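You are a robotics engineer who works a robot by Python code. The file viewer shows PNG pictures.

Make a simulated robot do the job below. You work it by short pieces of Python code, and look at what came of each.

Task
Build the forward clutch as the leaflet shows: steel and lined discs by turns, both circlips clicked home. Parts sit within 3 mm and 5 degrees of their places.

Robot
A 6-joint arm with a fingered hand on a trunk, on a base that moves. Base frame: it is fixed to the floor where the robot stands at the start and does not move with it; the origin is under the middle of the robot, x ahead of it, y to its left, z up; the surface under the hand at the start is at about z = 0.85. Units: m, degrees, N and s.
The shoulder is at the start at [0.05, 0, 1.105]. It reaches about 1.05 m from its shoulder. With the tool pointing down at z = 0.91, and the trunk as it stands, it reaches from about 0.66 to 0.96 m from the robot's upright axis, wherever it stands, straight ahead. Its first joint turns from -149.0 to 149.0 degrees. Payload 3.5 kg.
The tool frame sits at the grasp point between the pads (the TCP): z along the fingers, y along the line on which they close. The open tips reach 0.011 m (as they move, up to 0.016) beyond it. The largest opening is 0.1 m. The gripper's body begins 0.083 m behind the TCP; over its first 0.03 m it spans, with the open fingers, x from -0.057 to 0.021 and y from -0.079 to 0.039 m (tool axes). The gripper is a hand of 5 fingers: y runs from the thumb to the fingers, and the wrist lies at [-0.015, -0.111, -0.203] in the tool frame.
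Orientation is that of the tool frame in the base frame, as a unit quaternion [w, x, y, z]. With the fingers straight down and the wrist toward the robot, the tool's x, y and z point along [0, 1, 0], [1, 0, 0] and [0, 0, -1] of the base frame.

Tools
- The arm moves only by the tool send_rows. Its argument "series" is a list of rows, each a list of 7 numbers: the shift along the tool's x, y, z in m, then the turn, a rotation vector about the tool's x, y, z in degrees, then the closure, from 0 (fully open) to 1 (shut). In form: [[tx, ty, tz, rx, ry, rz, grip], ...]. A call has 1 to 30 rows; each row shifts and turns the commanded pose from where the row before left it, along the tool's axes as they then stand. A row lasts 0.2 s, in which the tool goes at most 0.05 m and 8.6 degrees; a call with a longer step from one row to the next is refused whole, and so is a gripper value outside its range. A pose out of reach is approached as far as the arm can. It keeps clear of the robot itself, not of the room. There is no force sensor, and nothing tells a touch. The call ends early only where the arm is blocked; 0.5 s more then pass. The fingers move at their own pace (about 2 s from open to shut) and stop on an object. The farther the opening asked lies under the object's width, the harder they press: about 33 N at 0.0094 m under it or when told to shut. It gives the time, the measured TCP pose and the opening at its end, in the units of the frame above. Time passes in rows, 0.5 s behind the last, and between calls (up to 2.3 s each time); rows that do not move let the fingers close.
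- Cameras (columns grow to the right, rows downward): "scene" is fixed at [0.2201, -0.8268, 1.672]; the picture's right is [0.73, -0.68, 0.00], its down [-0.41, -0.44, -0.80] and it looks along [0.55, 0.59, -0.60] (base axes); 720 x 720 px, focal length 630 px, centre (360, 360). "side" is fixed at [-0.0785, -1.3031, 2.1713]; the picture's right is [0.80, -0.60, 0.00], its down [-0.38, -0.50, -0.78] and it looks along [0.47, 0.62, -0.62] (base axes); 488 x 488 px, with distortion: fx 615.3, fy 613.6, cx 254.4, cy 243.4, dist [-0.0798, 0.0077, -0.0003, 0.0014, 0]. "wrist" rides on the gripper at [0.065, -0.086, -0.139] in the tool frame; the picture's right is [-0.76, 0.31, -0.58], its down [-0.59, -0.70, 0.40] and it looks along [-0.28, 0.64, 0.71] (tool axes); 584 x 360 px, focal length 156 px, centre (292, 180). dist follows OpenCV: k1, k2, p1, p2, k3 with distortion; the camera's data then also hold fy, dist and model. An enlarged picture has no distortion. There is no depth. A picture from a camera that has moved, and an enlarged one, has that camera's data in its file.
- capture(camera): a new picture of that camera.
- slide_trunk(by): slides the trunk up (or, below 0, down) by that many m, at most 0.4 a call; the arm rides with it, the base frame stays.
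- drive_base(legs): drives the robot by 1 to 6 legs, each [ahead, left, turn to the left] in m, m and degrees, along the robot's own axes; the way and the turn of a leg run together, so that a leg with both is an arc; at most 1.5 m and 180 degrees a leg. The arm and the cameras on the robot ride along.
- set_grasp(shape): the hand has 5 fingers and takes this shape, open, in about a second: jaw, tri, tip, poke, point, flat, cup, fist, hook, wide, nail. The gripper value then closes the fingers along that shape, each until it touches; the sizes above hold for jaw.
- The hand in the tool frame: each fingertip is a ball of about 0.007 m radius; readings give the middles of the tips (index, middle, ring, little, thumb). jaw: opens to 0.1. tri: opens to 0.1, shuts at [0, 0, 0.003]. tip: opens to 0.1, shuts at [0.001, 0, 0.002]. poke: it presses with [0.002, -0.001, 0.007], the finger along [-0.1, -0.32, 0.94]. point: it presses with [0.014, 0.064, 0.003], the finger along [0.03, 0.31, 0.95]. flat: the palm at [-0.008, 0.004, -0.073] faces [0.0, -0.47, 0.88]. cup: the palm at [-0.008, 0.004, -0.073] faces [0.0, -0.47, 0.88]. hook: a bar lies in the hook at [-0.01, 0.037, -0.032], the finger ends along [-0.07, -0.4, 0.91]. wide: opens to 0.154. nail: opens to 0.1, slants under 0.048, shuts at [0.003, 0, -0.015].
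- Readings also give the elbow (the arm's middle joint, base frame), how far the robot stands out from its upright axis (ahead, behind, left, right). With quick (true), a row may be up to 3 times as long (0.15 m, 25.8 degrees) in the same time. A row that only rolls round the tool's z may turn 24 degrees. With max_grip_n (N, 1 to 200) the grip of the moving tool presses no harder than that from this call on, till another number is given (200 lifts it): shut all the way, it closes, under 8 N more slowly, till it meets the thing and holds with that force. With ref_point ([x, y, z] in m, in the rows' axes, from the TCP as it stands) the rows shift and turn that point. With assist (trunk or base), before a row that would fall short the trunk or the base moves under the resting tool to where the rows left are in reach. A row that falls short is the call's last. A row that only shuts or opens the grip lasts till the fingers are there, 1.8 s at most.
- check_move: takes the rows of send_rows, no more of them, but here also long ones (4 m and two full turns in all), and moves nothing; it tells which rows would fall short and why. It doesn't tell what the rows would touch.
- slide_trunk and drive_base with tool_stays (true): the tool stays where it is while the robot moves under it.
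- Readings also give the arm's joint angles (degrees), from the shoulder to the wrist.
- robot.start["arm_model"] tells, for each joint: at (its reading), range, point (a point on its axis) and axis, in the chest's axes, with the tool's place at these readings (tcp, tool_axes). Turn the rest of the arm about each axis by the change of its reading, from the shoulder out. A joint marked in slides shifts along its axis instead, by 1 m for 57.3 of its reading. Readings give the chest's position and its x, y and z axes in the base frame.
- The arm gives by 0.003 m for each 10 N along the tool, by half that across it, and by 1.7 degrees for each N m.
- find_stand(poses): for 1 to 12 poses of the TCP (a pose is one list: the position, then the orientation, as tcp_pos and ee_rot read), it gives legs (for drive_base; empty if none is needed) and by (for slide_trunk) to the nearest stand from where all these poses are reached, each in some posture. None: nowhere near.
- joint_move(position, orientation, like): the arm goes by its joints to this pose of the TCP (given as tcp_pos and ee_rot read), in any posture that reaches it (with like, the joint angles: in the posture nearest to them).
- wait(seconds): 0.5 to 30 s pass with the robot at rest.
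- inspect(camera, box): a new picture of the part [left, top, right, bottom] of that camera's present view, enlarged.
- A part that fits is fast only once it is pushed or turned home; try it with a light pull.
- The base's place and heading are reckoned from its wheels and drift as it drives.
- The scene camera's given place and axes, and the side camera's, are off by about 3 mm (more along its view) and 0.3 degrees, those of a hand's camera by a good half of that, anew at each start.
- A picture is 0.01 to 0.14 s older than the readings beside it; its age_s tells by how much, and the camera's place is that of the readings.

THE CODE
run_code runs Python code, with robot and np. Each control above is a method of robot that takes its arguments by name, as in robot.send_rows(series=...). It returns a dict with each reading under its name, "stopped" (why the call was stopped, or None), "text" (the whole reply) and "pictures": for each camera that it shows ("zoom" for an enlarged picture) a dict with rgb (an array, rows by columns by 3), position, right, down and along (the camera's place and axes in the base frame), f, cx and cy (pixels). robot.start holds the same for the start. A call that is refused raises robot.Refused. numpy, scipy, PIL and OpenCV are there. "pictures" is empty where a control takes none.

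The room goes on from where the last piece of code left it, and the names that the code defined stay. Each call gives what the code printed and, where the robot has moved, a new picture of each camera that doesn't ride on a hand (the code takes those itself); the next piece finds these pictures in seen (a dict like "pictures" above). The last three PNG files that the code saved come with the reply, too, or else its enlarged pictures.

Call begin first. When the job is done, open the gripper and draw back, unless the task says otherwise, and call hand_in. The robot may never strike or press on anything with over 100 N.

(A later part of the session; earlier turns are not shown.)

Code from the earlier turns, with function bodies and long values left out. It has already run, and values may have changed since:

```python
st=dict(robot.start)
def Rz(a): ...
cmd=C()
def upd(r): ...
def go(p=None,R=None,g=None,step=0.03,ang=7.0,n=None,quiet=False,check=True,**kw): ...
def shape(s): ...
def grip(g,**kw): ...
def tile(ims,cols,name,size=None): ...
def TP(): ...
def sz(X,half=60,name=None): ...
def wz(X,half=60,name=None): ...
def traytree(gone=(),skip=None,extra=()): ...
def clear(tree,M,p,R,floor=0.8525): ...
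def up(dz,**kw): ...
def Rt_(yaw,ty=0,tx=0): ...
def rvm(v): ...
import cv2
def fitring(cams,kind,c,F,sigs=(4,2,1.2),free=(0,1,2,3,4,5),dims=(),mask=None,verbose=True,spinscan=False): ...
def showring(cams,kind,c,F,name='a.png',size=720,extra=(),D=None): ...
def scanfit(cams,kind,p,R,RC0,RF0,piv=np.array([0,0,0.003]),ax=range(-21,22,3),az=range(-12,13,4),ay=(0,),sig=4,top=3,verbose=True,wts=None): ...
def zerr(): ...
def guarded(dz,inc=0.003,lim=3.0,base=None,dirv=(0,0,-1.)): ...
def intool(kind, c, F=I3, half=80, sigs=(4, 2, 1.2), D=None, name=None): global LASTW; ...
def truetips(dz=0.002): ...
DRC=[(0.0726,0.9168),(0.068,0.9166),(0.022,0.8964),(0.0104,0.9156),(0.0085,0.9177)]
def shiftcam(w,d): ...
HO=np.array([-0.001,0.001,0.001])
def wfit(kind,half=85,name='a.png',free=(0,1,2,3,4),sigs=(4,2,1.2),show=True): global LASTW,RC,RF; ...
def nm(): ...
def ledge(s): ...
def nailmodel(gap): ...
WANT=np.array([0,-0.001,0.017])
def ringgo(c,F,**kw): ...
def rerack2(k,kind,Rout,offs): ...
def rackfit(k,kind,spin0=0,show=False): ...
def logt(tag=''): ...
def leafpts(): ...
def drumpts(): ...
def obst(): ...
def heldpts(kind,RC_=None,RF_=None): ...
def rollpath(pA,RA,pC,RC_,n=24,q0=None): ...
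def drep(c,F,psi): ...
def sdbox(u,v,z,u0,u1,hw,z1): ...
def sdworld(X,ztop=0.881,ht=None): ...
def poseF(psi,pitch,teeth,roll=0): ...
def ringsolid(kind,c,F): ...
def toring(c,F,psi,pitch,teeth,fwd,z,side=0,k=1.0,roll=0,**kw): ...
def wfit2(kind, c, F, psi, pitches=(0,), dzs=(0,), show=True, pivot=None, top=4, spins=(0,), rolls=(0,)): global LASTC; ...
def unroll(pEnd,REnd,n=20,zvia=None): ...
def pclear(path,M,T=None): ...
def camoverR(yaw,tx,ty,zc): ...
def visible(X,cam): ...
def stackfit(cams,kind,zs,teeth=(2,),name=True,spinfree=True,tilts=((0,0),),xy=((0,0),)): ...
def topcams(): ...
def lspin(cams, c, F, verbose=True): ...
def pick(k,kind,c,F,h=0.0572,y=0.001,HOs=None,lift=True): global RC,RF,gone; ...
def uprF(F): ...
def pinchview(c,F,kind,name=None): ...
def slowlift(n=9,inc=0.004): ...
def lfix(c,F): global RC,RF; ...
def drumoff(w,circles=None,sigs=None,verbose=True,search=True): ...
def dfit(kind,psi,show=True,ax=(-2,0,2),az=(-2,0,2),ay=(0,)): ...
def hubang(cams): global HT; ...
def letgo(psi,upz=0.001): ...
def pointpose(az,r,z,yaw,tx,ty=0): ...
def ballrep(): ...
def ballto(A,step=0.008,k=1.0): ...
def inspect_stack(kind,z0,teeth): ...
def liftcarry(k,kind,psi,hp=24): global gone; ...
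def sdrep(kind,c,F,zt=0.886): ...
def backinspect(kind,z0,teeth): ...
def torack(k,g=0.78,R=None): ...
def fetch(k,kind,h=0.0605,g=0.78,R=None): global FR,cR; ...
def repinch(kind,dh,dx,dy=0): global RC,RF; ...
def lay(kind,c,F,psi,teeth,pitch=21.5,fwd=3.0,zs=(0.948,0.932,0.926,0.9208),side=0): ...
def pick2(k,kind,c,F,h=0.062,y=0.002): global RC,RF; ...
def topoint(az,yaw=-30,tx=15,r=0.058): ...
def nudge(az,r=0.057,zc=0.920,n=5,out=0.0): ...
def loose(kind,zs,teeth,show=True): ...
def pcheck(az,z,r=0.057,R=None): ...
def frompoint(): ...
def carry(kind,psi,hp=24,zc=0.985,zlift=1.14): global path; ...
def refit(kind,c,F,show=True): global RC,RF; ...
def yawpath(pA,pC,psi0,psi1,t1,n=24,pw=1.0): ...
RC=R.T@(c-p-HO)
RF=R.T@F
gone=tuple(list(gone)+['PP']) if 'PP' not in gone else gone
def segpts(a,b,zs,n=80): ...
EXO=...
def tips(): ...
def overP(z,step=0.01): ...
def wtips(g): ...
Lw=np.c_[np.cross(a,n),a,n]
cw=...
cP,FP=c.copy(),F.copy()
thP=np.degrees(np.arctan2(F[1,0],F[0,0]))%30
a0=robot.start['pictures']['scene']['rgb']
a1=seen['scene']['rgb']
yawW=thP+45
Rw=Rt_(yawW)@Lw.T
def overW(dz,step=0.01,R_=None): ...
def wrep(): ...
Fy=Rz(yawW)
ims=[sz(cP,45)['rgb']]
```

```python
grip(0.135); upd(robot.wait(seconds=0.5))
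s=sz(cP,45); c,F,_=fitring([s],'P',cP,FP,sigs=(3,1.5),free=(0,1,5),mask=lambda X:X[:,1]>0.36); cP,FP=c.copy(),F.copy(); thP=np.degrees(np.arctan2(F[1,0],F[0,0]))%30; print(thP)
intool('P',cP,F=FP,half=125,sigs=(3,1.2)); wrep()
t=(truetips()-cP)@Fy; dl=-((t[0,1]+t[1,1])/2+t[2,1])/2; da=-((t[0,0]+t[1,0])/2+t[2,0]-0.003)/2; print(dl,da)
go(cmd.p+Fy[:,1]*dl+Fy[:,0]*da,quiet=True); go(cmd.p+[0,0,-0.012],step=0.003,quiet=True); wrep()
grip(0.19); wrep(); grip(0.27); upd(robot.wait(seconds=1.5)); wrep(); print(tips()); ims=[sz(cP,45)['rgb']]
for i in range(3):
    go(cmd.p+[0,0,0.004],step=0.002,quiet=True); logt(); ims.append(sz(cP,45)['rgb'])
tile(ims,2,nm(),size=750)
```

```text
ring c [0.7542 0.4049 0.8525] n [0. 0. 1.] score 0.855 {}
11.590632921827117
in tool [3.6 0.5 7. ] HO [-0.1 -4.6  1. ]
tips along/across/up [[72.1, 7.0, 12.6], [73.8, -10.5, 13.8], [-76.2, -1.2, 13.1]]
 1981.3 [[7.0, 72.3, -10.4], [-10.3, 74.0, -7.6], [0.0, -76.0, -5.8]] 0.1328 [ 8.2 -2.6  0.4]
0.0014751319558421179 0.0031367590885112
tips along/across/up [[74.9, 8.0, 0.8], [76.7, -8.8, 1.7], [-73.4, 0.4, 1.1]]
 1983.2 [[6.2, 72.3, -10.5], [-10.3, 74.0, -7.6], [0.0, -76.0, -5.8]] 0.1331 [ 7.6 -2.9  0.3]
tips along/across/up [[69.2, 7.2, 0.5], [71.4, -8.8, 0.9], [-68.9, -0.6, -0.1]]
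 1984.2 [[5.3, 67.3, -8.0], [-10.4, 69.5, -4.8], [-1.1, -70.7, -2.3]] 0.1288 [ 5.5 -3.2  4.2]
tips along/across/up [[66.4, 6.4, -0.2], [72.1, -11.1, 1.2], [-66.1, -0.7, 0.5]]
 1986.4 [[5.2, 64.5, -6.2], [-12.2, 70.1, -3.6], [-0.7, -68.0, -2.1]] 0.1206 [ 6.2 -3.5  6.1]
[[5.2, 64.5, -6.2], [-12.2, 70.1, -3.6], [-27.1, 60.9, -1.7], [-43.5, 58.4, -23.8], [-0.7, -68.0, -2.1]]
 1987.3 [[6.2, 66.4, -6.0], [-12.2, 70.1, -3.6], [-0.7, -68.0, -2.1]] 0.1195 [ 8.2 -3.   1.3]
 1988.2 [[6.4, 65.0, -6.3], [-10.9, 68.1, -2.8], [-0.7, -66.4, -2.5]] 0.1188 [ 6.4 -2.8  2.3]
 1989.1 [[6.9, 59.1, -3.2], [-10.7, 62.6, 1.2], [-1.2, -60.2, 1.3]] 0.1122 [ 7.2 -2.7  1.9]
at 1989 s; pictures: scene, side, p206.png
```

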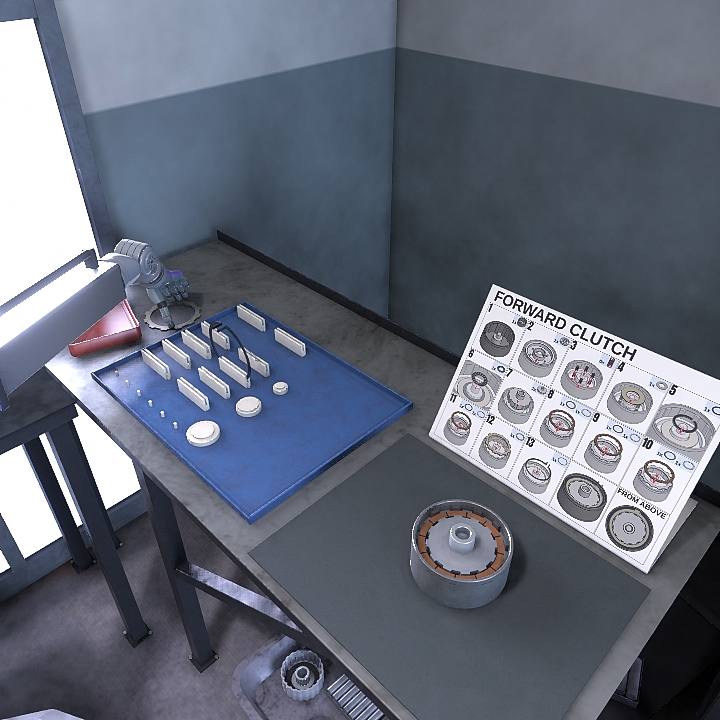

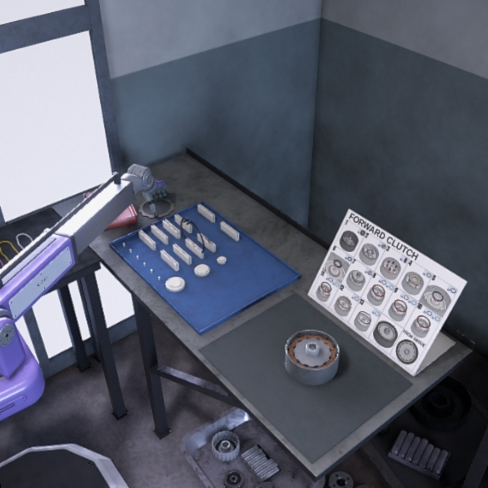

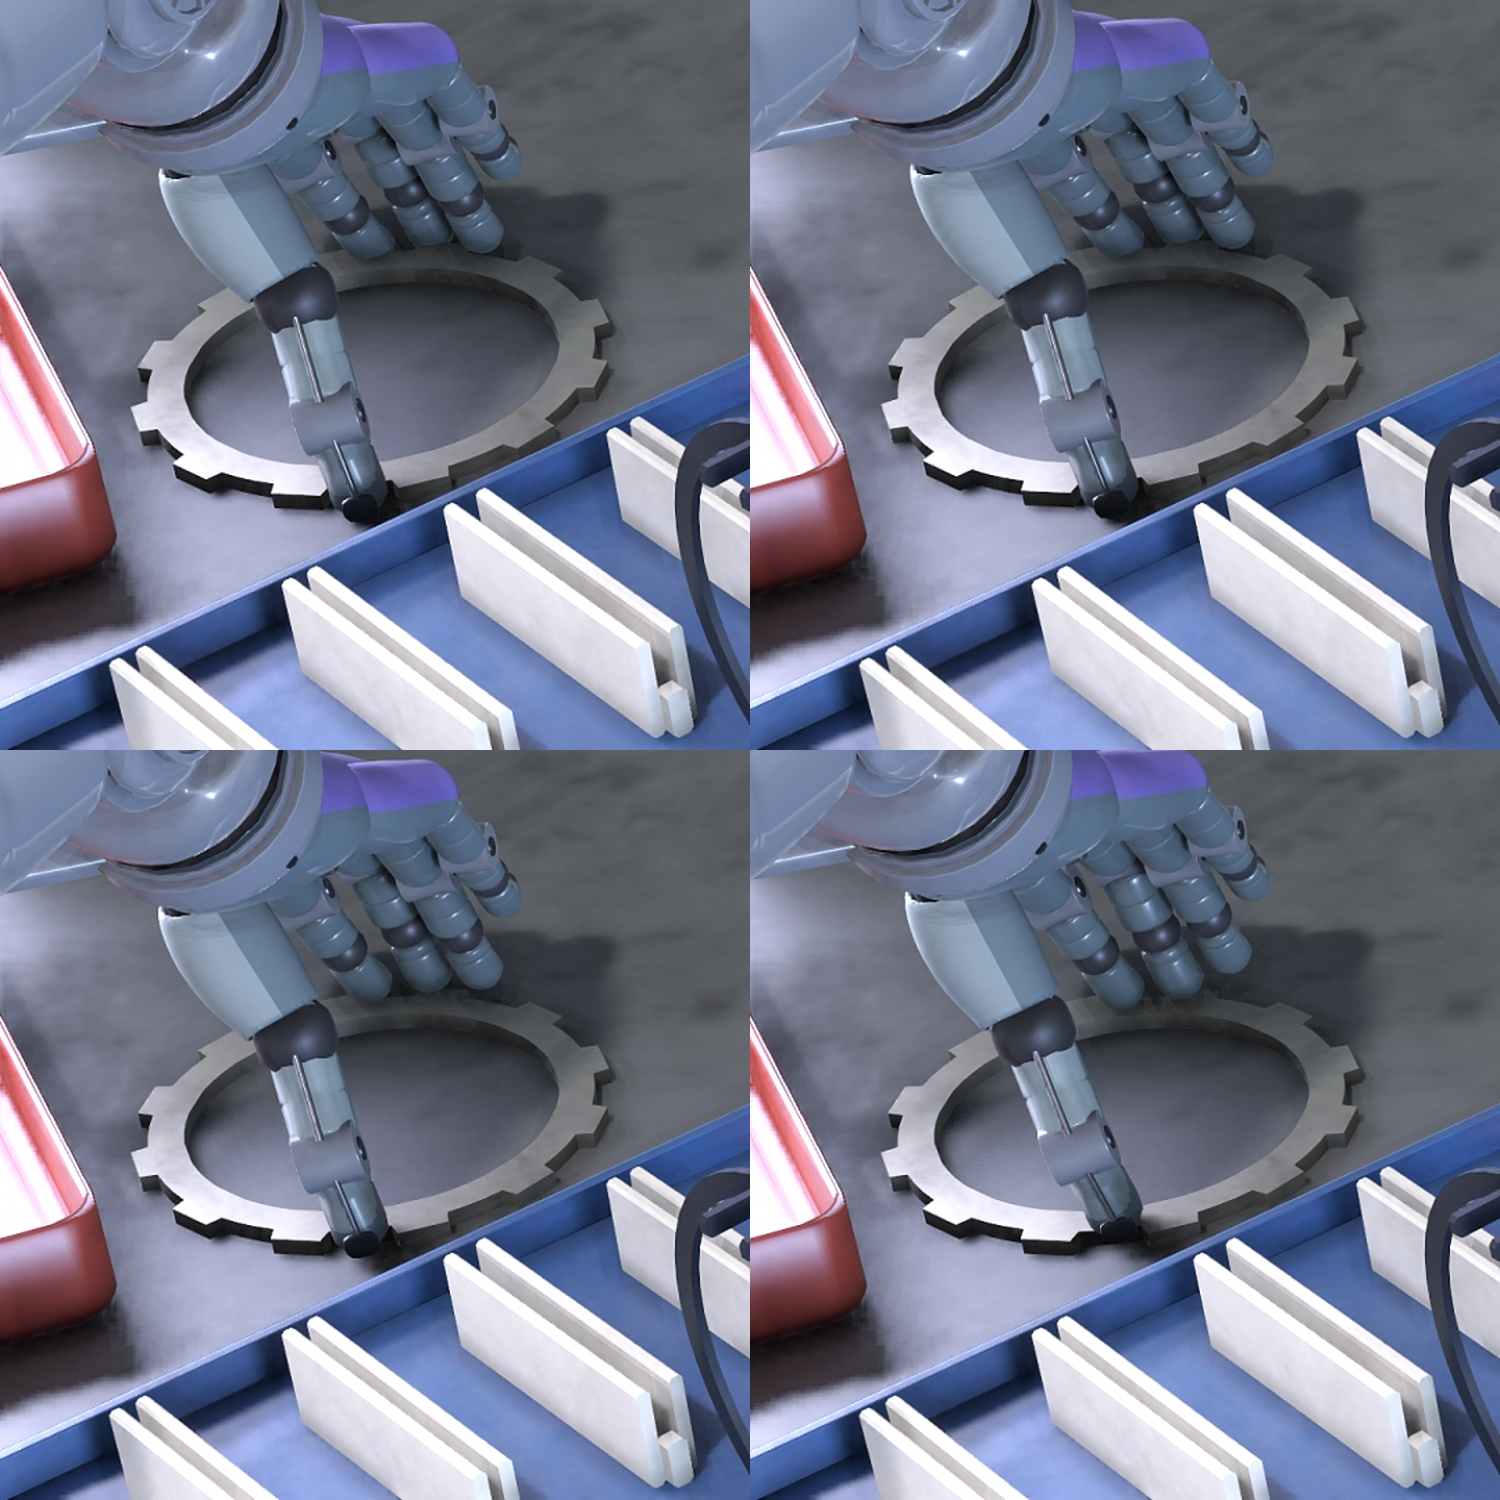

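```python
grip(0.12); up(0.02,step=0.006,quiet=True); up(0.04,step=0.015,quiet=True)
print(WANT)
yawN=thP+30; RN=Rt_(yawN)
go(cmd.p+[-0.03,-0.03,0],RN,step=0.015,quiet=True)
shape('nail'); upd(robot.wait(seconds=1))
for g in (0.72,0.85):
    grip(g); upd(robot.wait(seconds=0.5)); print(g,tips(),st['finger_gap'])
p,R=TP(); tile([sz(p+HO+R@[0,0,-0.015],20)['rgb'],wz(p+R@[0,0,-0.012],45)['rgb']],2,nm(),size=800)
```

```text
[ 0.    -0.001  0.017]
0.72 [[1.7, 21.7, -14.0], [-9.5, -9.9, -33.1], [-23.6, -17.1, -40.8], [-33.9, -15.7, -48.3], [2.3, -20.6, -15.2]] 0.0276
0.85 [[4.6, 14.9, -15.1], [-8.9, -12.2, -32.1], [-23.6, -17.1, -40.8], [-33.5, -15.6, -48.7], [3.2, -15.5, -16.5]] 0.0154
at 2000 s; pictures: scene, side, p207.png
```

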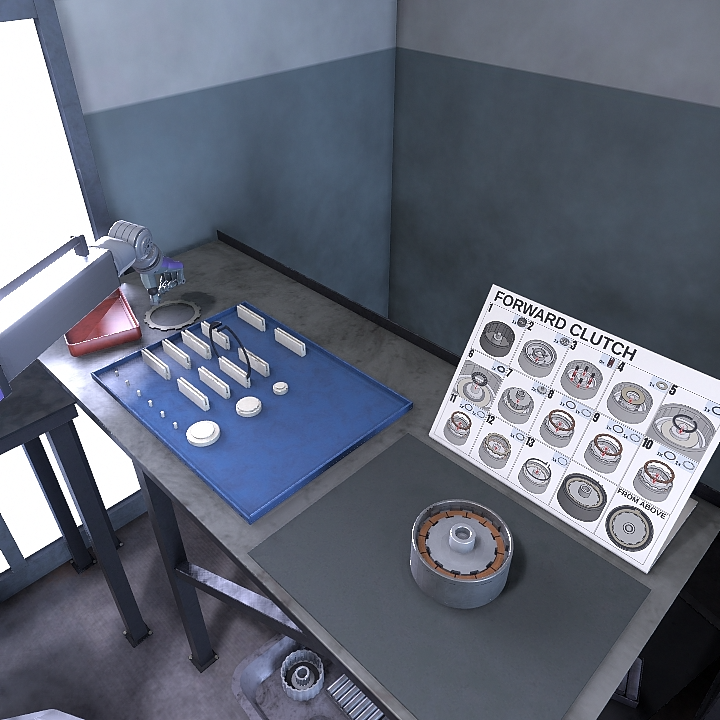

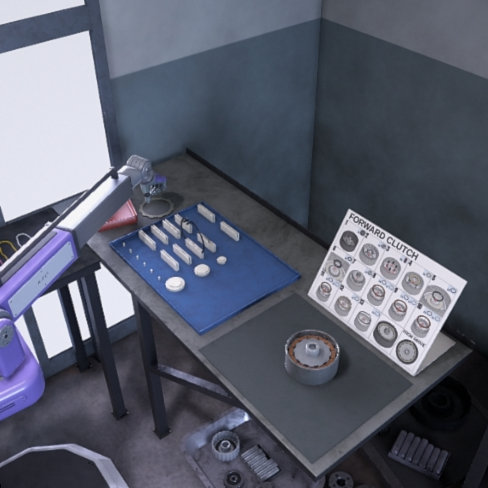

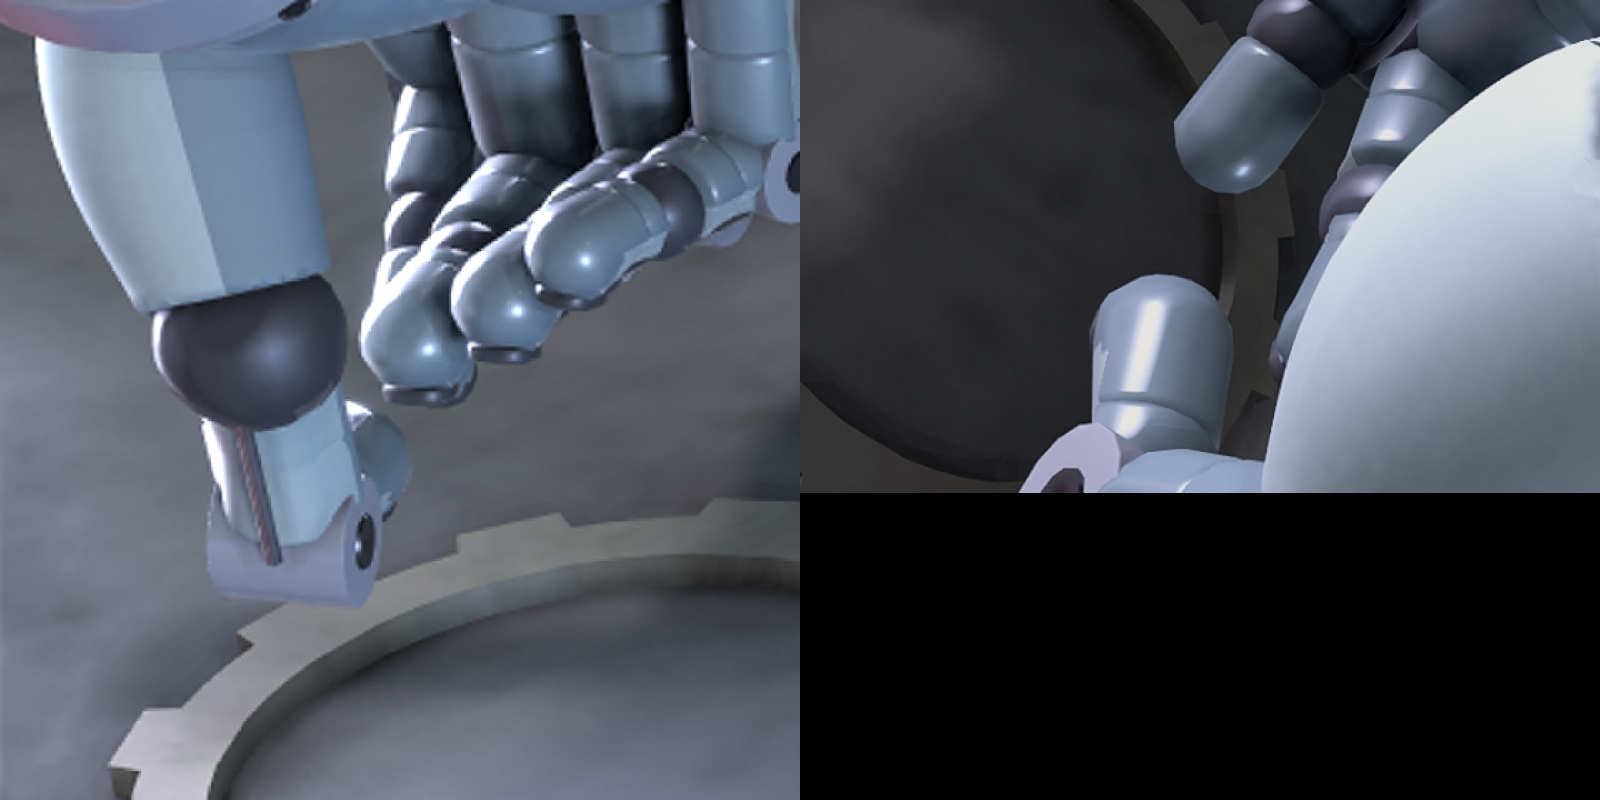

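```python
grip(0.75)
s=sz(cP,45); c,F,_=fitring([s],'P',cP,FP,sigs=(3,1.5),free=(0,1,5),mask=lambda X:X[:,1]>0.36); cP,FP=c.copy(),F.copy(); thP=np.degrees(np.arctan2(F[1,0],F[0,0]))%30; print(thP)
intool('P',cP,F=FP,half=110,sigs=(4,2,1.2))
yawN=thP+30; RN=Rt_(yawN); Fy=Rz(yawN); NP_=np.array([0.0025,0,-0.0135])
def nrep():
    t=(truetips()[[0,2]]-cP)@Fy*1000; print('tips along/across/up',t.round(1).tolist(),'zerr %.1f'%zerr(),st['finger_gap']); return t
def overN(z,step=0.008,R_=None):
    p,R=TP(); R_=cmd.R if R_ is None else R_; Rr=R_@cmd.R.T@R
    go(cmd.p+(np.r_[(cP-Fy[:,0]*0.0597)[:2],z]-Rr@NP_)-(p+HO),R_,step=step,quiet=True)
T=traytree(gone,None,[EXO]); print('clear',clear(T,nailmodel(25),np.r_[(cP-Fy[:,0]*0.0597)[:2],0.858]-RN@NP_,RN,floor=0)*1000)
overN(0.895,R_=RN@TP()[1].T@cmd.R); intool('P',cP,F=FP,half=120,sigs=(3,1.2)); overN(0.872,0.005); intool('P',cP,F=FP,half=120,sigs=(3,1.2)); t=nrep()
p,R=TP(); tile([sz(p+HO+R@NP_,25)['rgb'],wz(p+R@NP_,60)['rgb']],2,nm(),size=800)
```

```text
ring c [0.756  0.4079 0.8525] n [0. 0. 1.] score 0.878 {}
12.126463138300496
in tool [ 2.9 41.7 68.2] HO [ 0.7 -4.4  1. ]
clear 18.64381077139243
in tool [ 2.8 60.2 29. ] HO [ 0.3 -4.8  1.6]
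in tool [ 2.7 61.1  6.2] HO [-0.4 -5.5  2.1]
tips along/across/up [[-42.4, 0.5, 17.8], [-80.5, 0.5, 20.1]] zerr -0.6 0.024
at 2004 s; pictures: scene, side, p208.png
```

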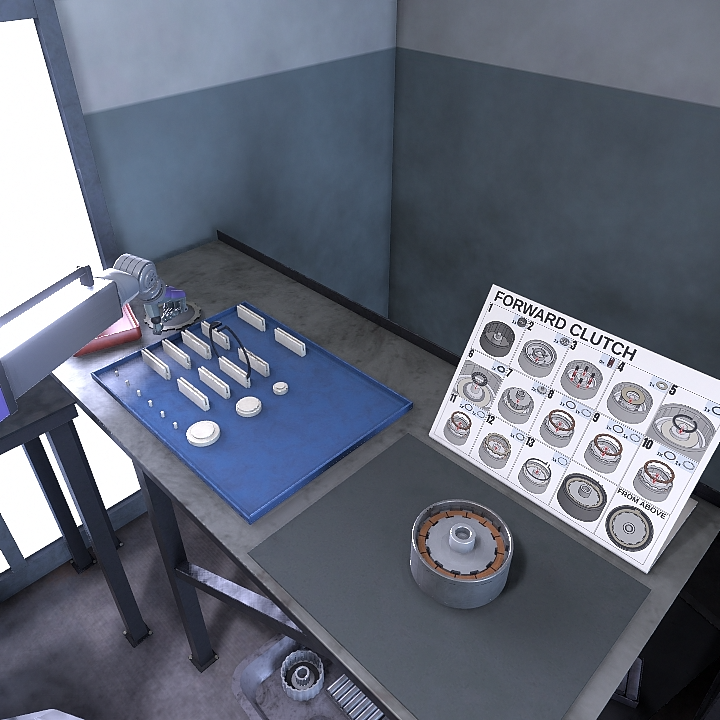

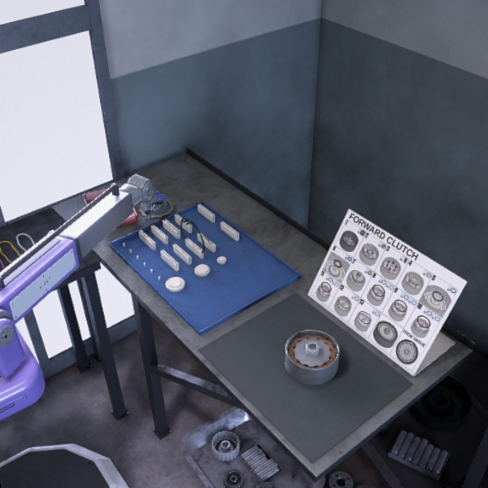

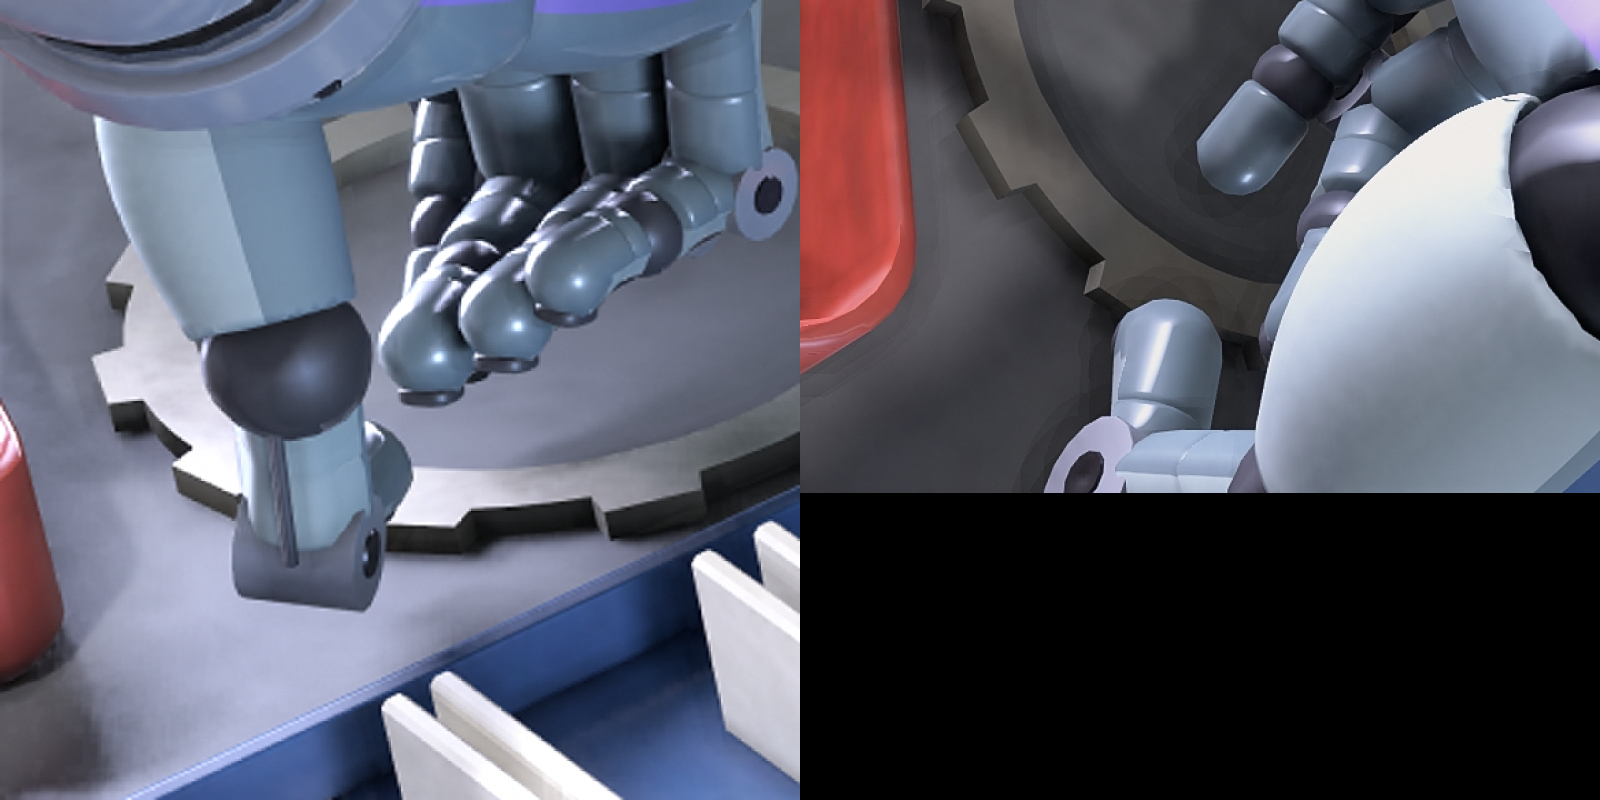

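```python
go(cmd.p+Fy[:,0]*0.0015+[0,0,-0.008],step=0.003,quiet=True); nrep()
ok=guarded(0.012,inc=0.0015,lim=2.2,base=0.0); intool('P',cP,F=FP,half=120,sigs=(3,1.2)); t=nrep()
def nview():
    p,R=TP(); return [sz(p+HO+R@NP_,25)['rgb'],wz(p+R@NP_,50)['rgb']]
ims=nview()
grip(1.0,max_grip_n=12); upd(robot.wait(seconds=1.0)); nrep(); print(tips()); ims+=nview(); tile(ims,2,nm(),size=750)
```

```text
tips along/across/up [[-41.4, -0.2, 10.5], [-79.5, -0.2, 12.8]] zerr 0.8 0.024
contact after 7.5 mm [np.float64(-0.1), np.float64(-0.9), np.float64(-0.2), np.float64(1.0), np.float64(2.4)]
in tool [ 2.1 59.4 -8.1] HO [-0.7 -4.6  1.8]
tips along/across/up [[-41.0, 0.7, 4.4], [-78.8, 1.0, 5.7]] zerr 2.4 0.0248
tips along/across/up [[-49.4, 2.1, 5.9], [-72.7, 1.1, 4.8]] zerr 2.8 0.0071
[[3.9, 10.2, -15.9], [-8.8, -14.5, -43.5], [-22.8, -17.6, -50.0], [-33.2, -17.4, -56.6], [2.9, -13.1, -14.8]]
at 2010 s; pictures: scene, side, p209.png
```

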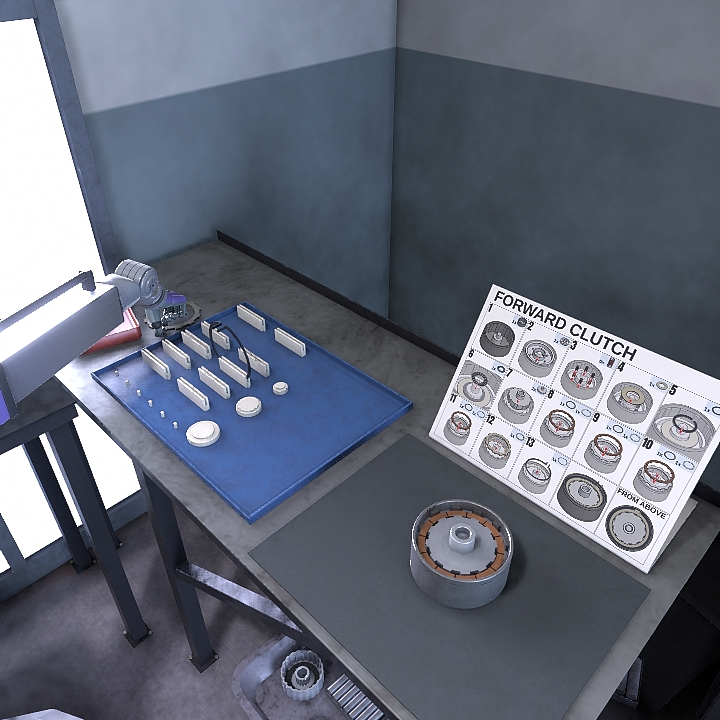

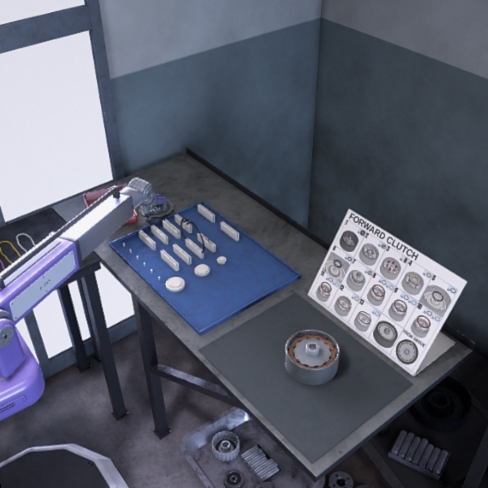

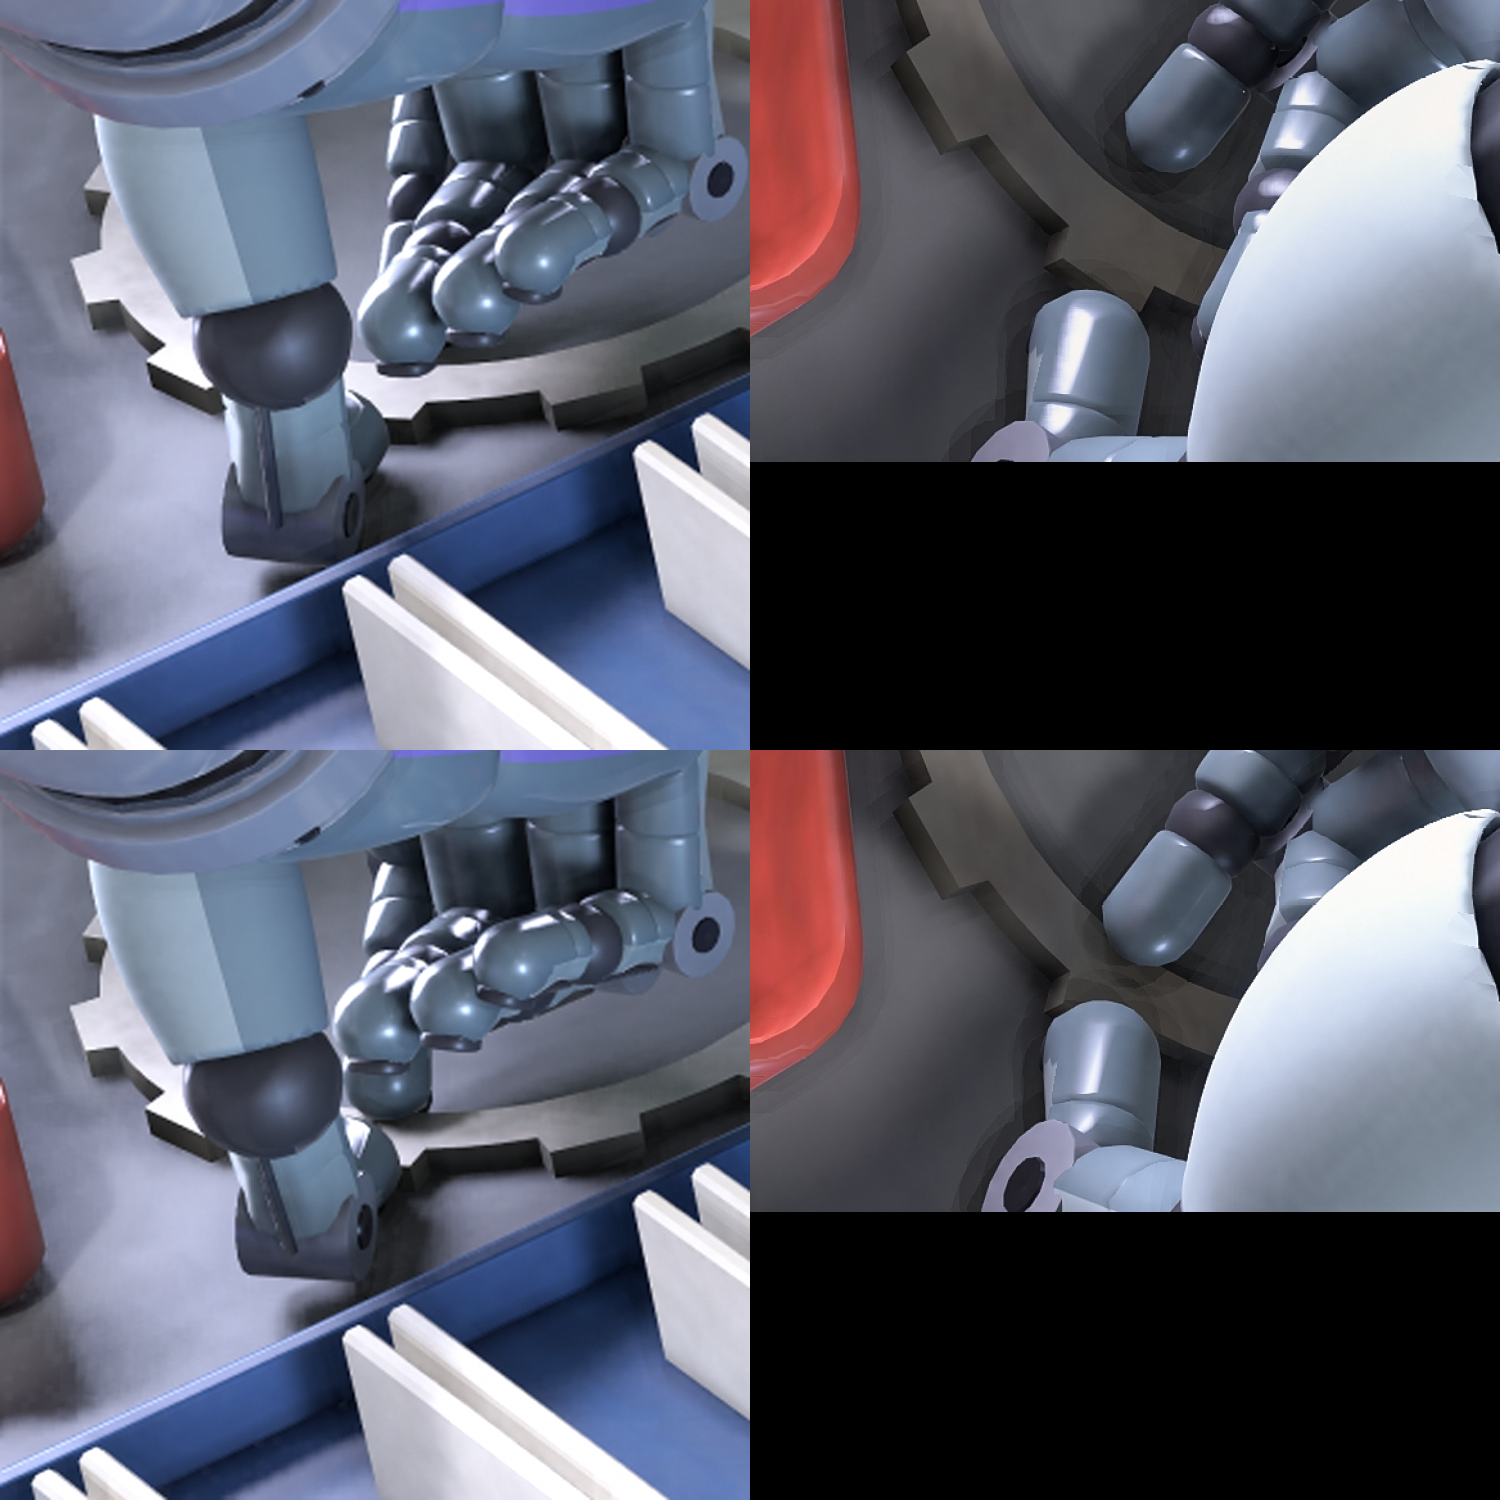

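```python
ims=[]
for i in range(3):
    go(cmd.p+[0,0,0.004],step=0.002,quiet=True); nrep(); ims+=nview()
tile(ims,2,nm(),size=600)
```

```text
tips along/across/up [[-48.9, 2.4, 7.7], [-72.3, 2.1, 8.0]] zerr 0.4 0.0065
tips along/across/up [[-48.0, 2.0, 10.9], [-71.4, 0.4, 11.0]] zerr -1.2 0.0064
tips along/across/up [[-48.4, 2.4, 15.8], [-72.1, -0.1, 15.8]] zerr 0.4 0.0062
at 2012 s; pictures: scene, side, p210.png
```

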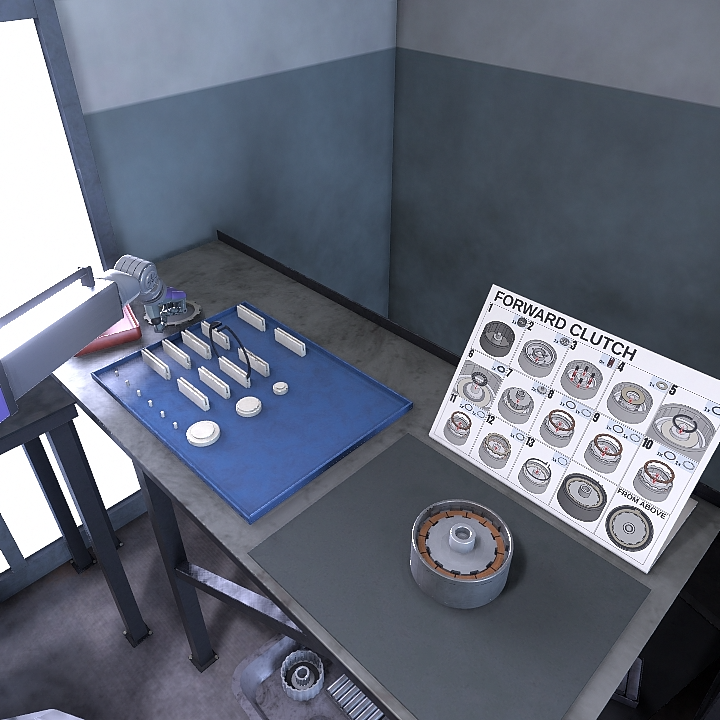

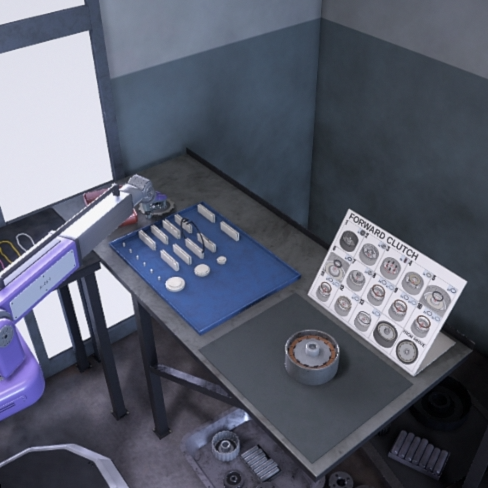

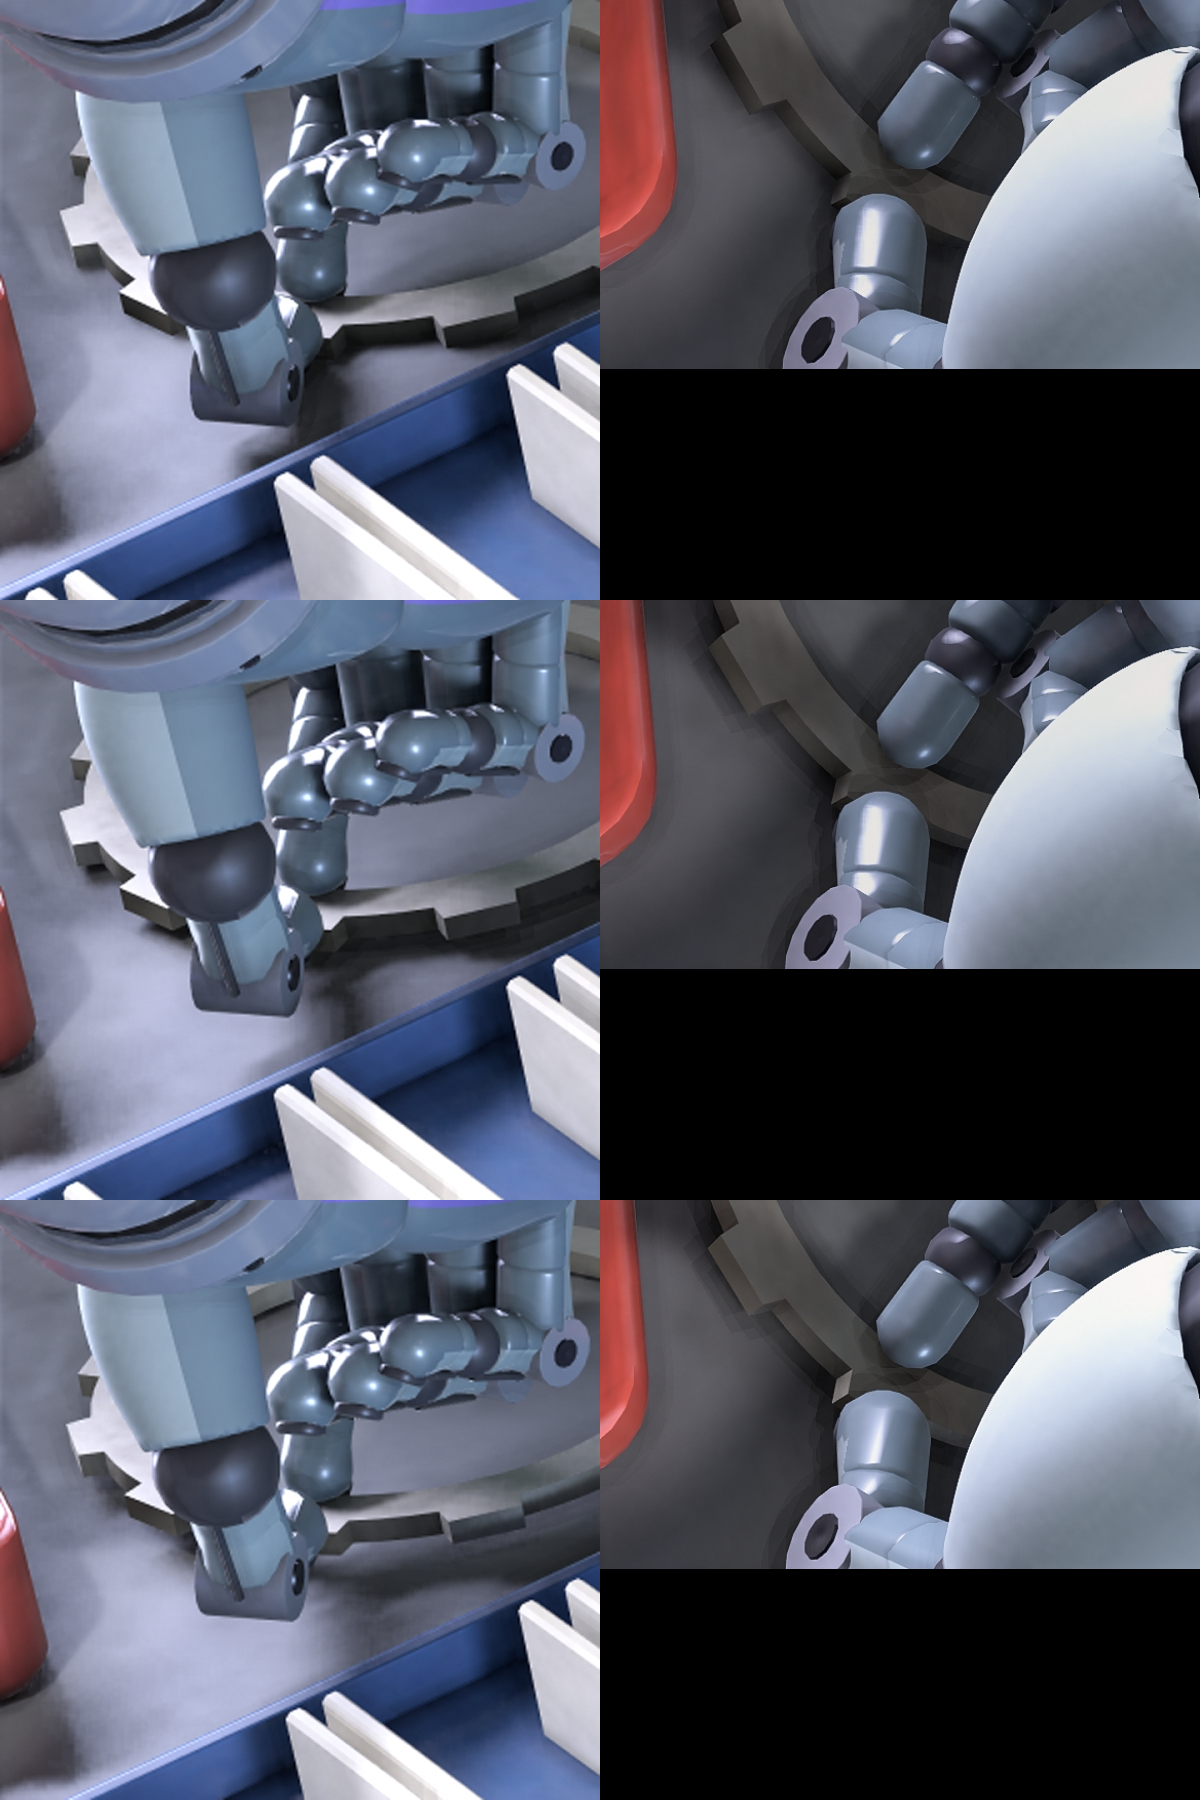

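```python
def pfit(c,F,show=False,tl=(-6,-3,0,3,6),half=50,drum=False):
    # pose of the held plate: scan a few tilts about the pinch, then refine in both cameras
    global RC,RF,LASTC
    p,R=TP(); w=wz(c-HO,125); w=drumoff(w,DRC[:2]) if drum else shiftcam(w,HO); cams=[sz(c,half),w]; p=p+HO
    c,F=scanfit(cams,'P',p,R,R.T@(c-p),R.T@F,piv=NP_+[0,0,0.005],ax=tl,az=(0,),ay=(-3,0,3),verbose=False); LASTC=cams
    RC=R.T@(c-p); RF=R.T@F; n=F[:,2]*np.sign(F[2,2]); d=R[:,1]*[1,1,0]; d/=np.linalg.norm(d); s_=np.array([-d[1],d[0],0])
    X=ringsolid('P',c,F); tl_=(truetips()[[0,2]]-c)@F*1000
    print('c',c.round(4),'pitch %.1f roll %.1f low z %.4f'%(np.degrees(np.arctan2(n@d,n[2])),np.degrees(np.arcsin(n@s_)),X[:,2].min()),'tips R',np.hypot(tl_[:,0],tl_[:,1]).round(1),'n',(tl_[:,2]*np.sign(F[2,2])).round(1),'gap %.1f'%(np.linalg.norm(np.subtract(st['fingertips'][0],st['fingertips'][4]))*1000))
    if show: showring(cams,'P',c,F,name=nm(),size=800)
    return c,F
def held_pose():
    p,R=TP(); return p+HO+R@RC,R@RF
c,F=pfit(cP+[0,0,0.005],rvm(Fy[:,1]*5)@FP)
for i in range(3):
    go(cmd.p+[0,0,0.006]+Fy[:,0]*0.0008*(i+1),step=0.003,quiet=True); c,F=pfit(*held_pose(),show=(i==2))
```

```text
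c [0.7579 0.41   0.8576] pitch 3.8 roll 1.2 low z 0.8504 tips R [51.8 75.4] n [7.4 5.7] gap 23.8
c [0.7602 0.41   0.8603] pitch 6.7 roll 1.7 low z 0.8499 tips R [53.2 76.5] n [7.  5.5] gap 23.5
c [0.7611 0.4113 0.8624] pitch 8.7 roll 2.0 low z 0.8497 tips R [54.2 77.2] n [8.  6.7] gap 23.0
c [0.765  0.412  0.8649] pitch 11.4 roll 3.3 low z 0.8488 tips R [55.9 78.2] n [10.1  6. ] gap 22.8
at 2015 s; pictures: scene, side, p211.png
```

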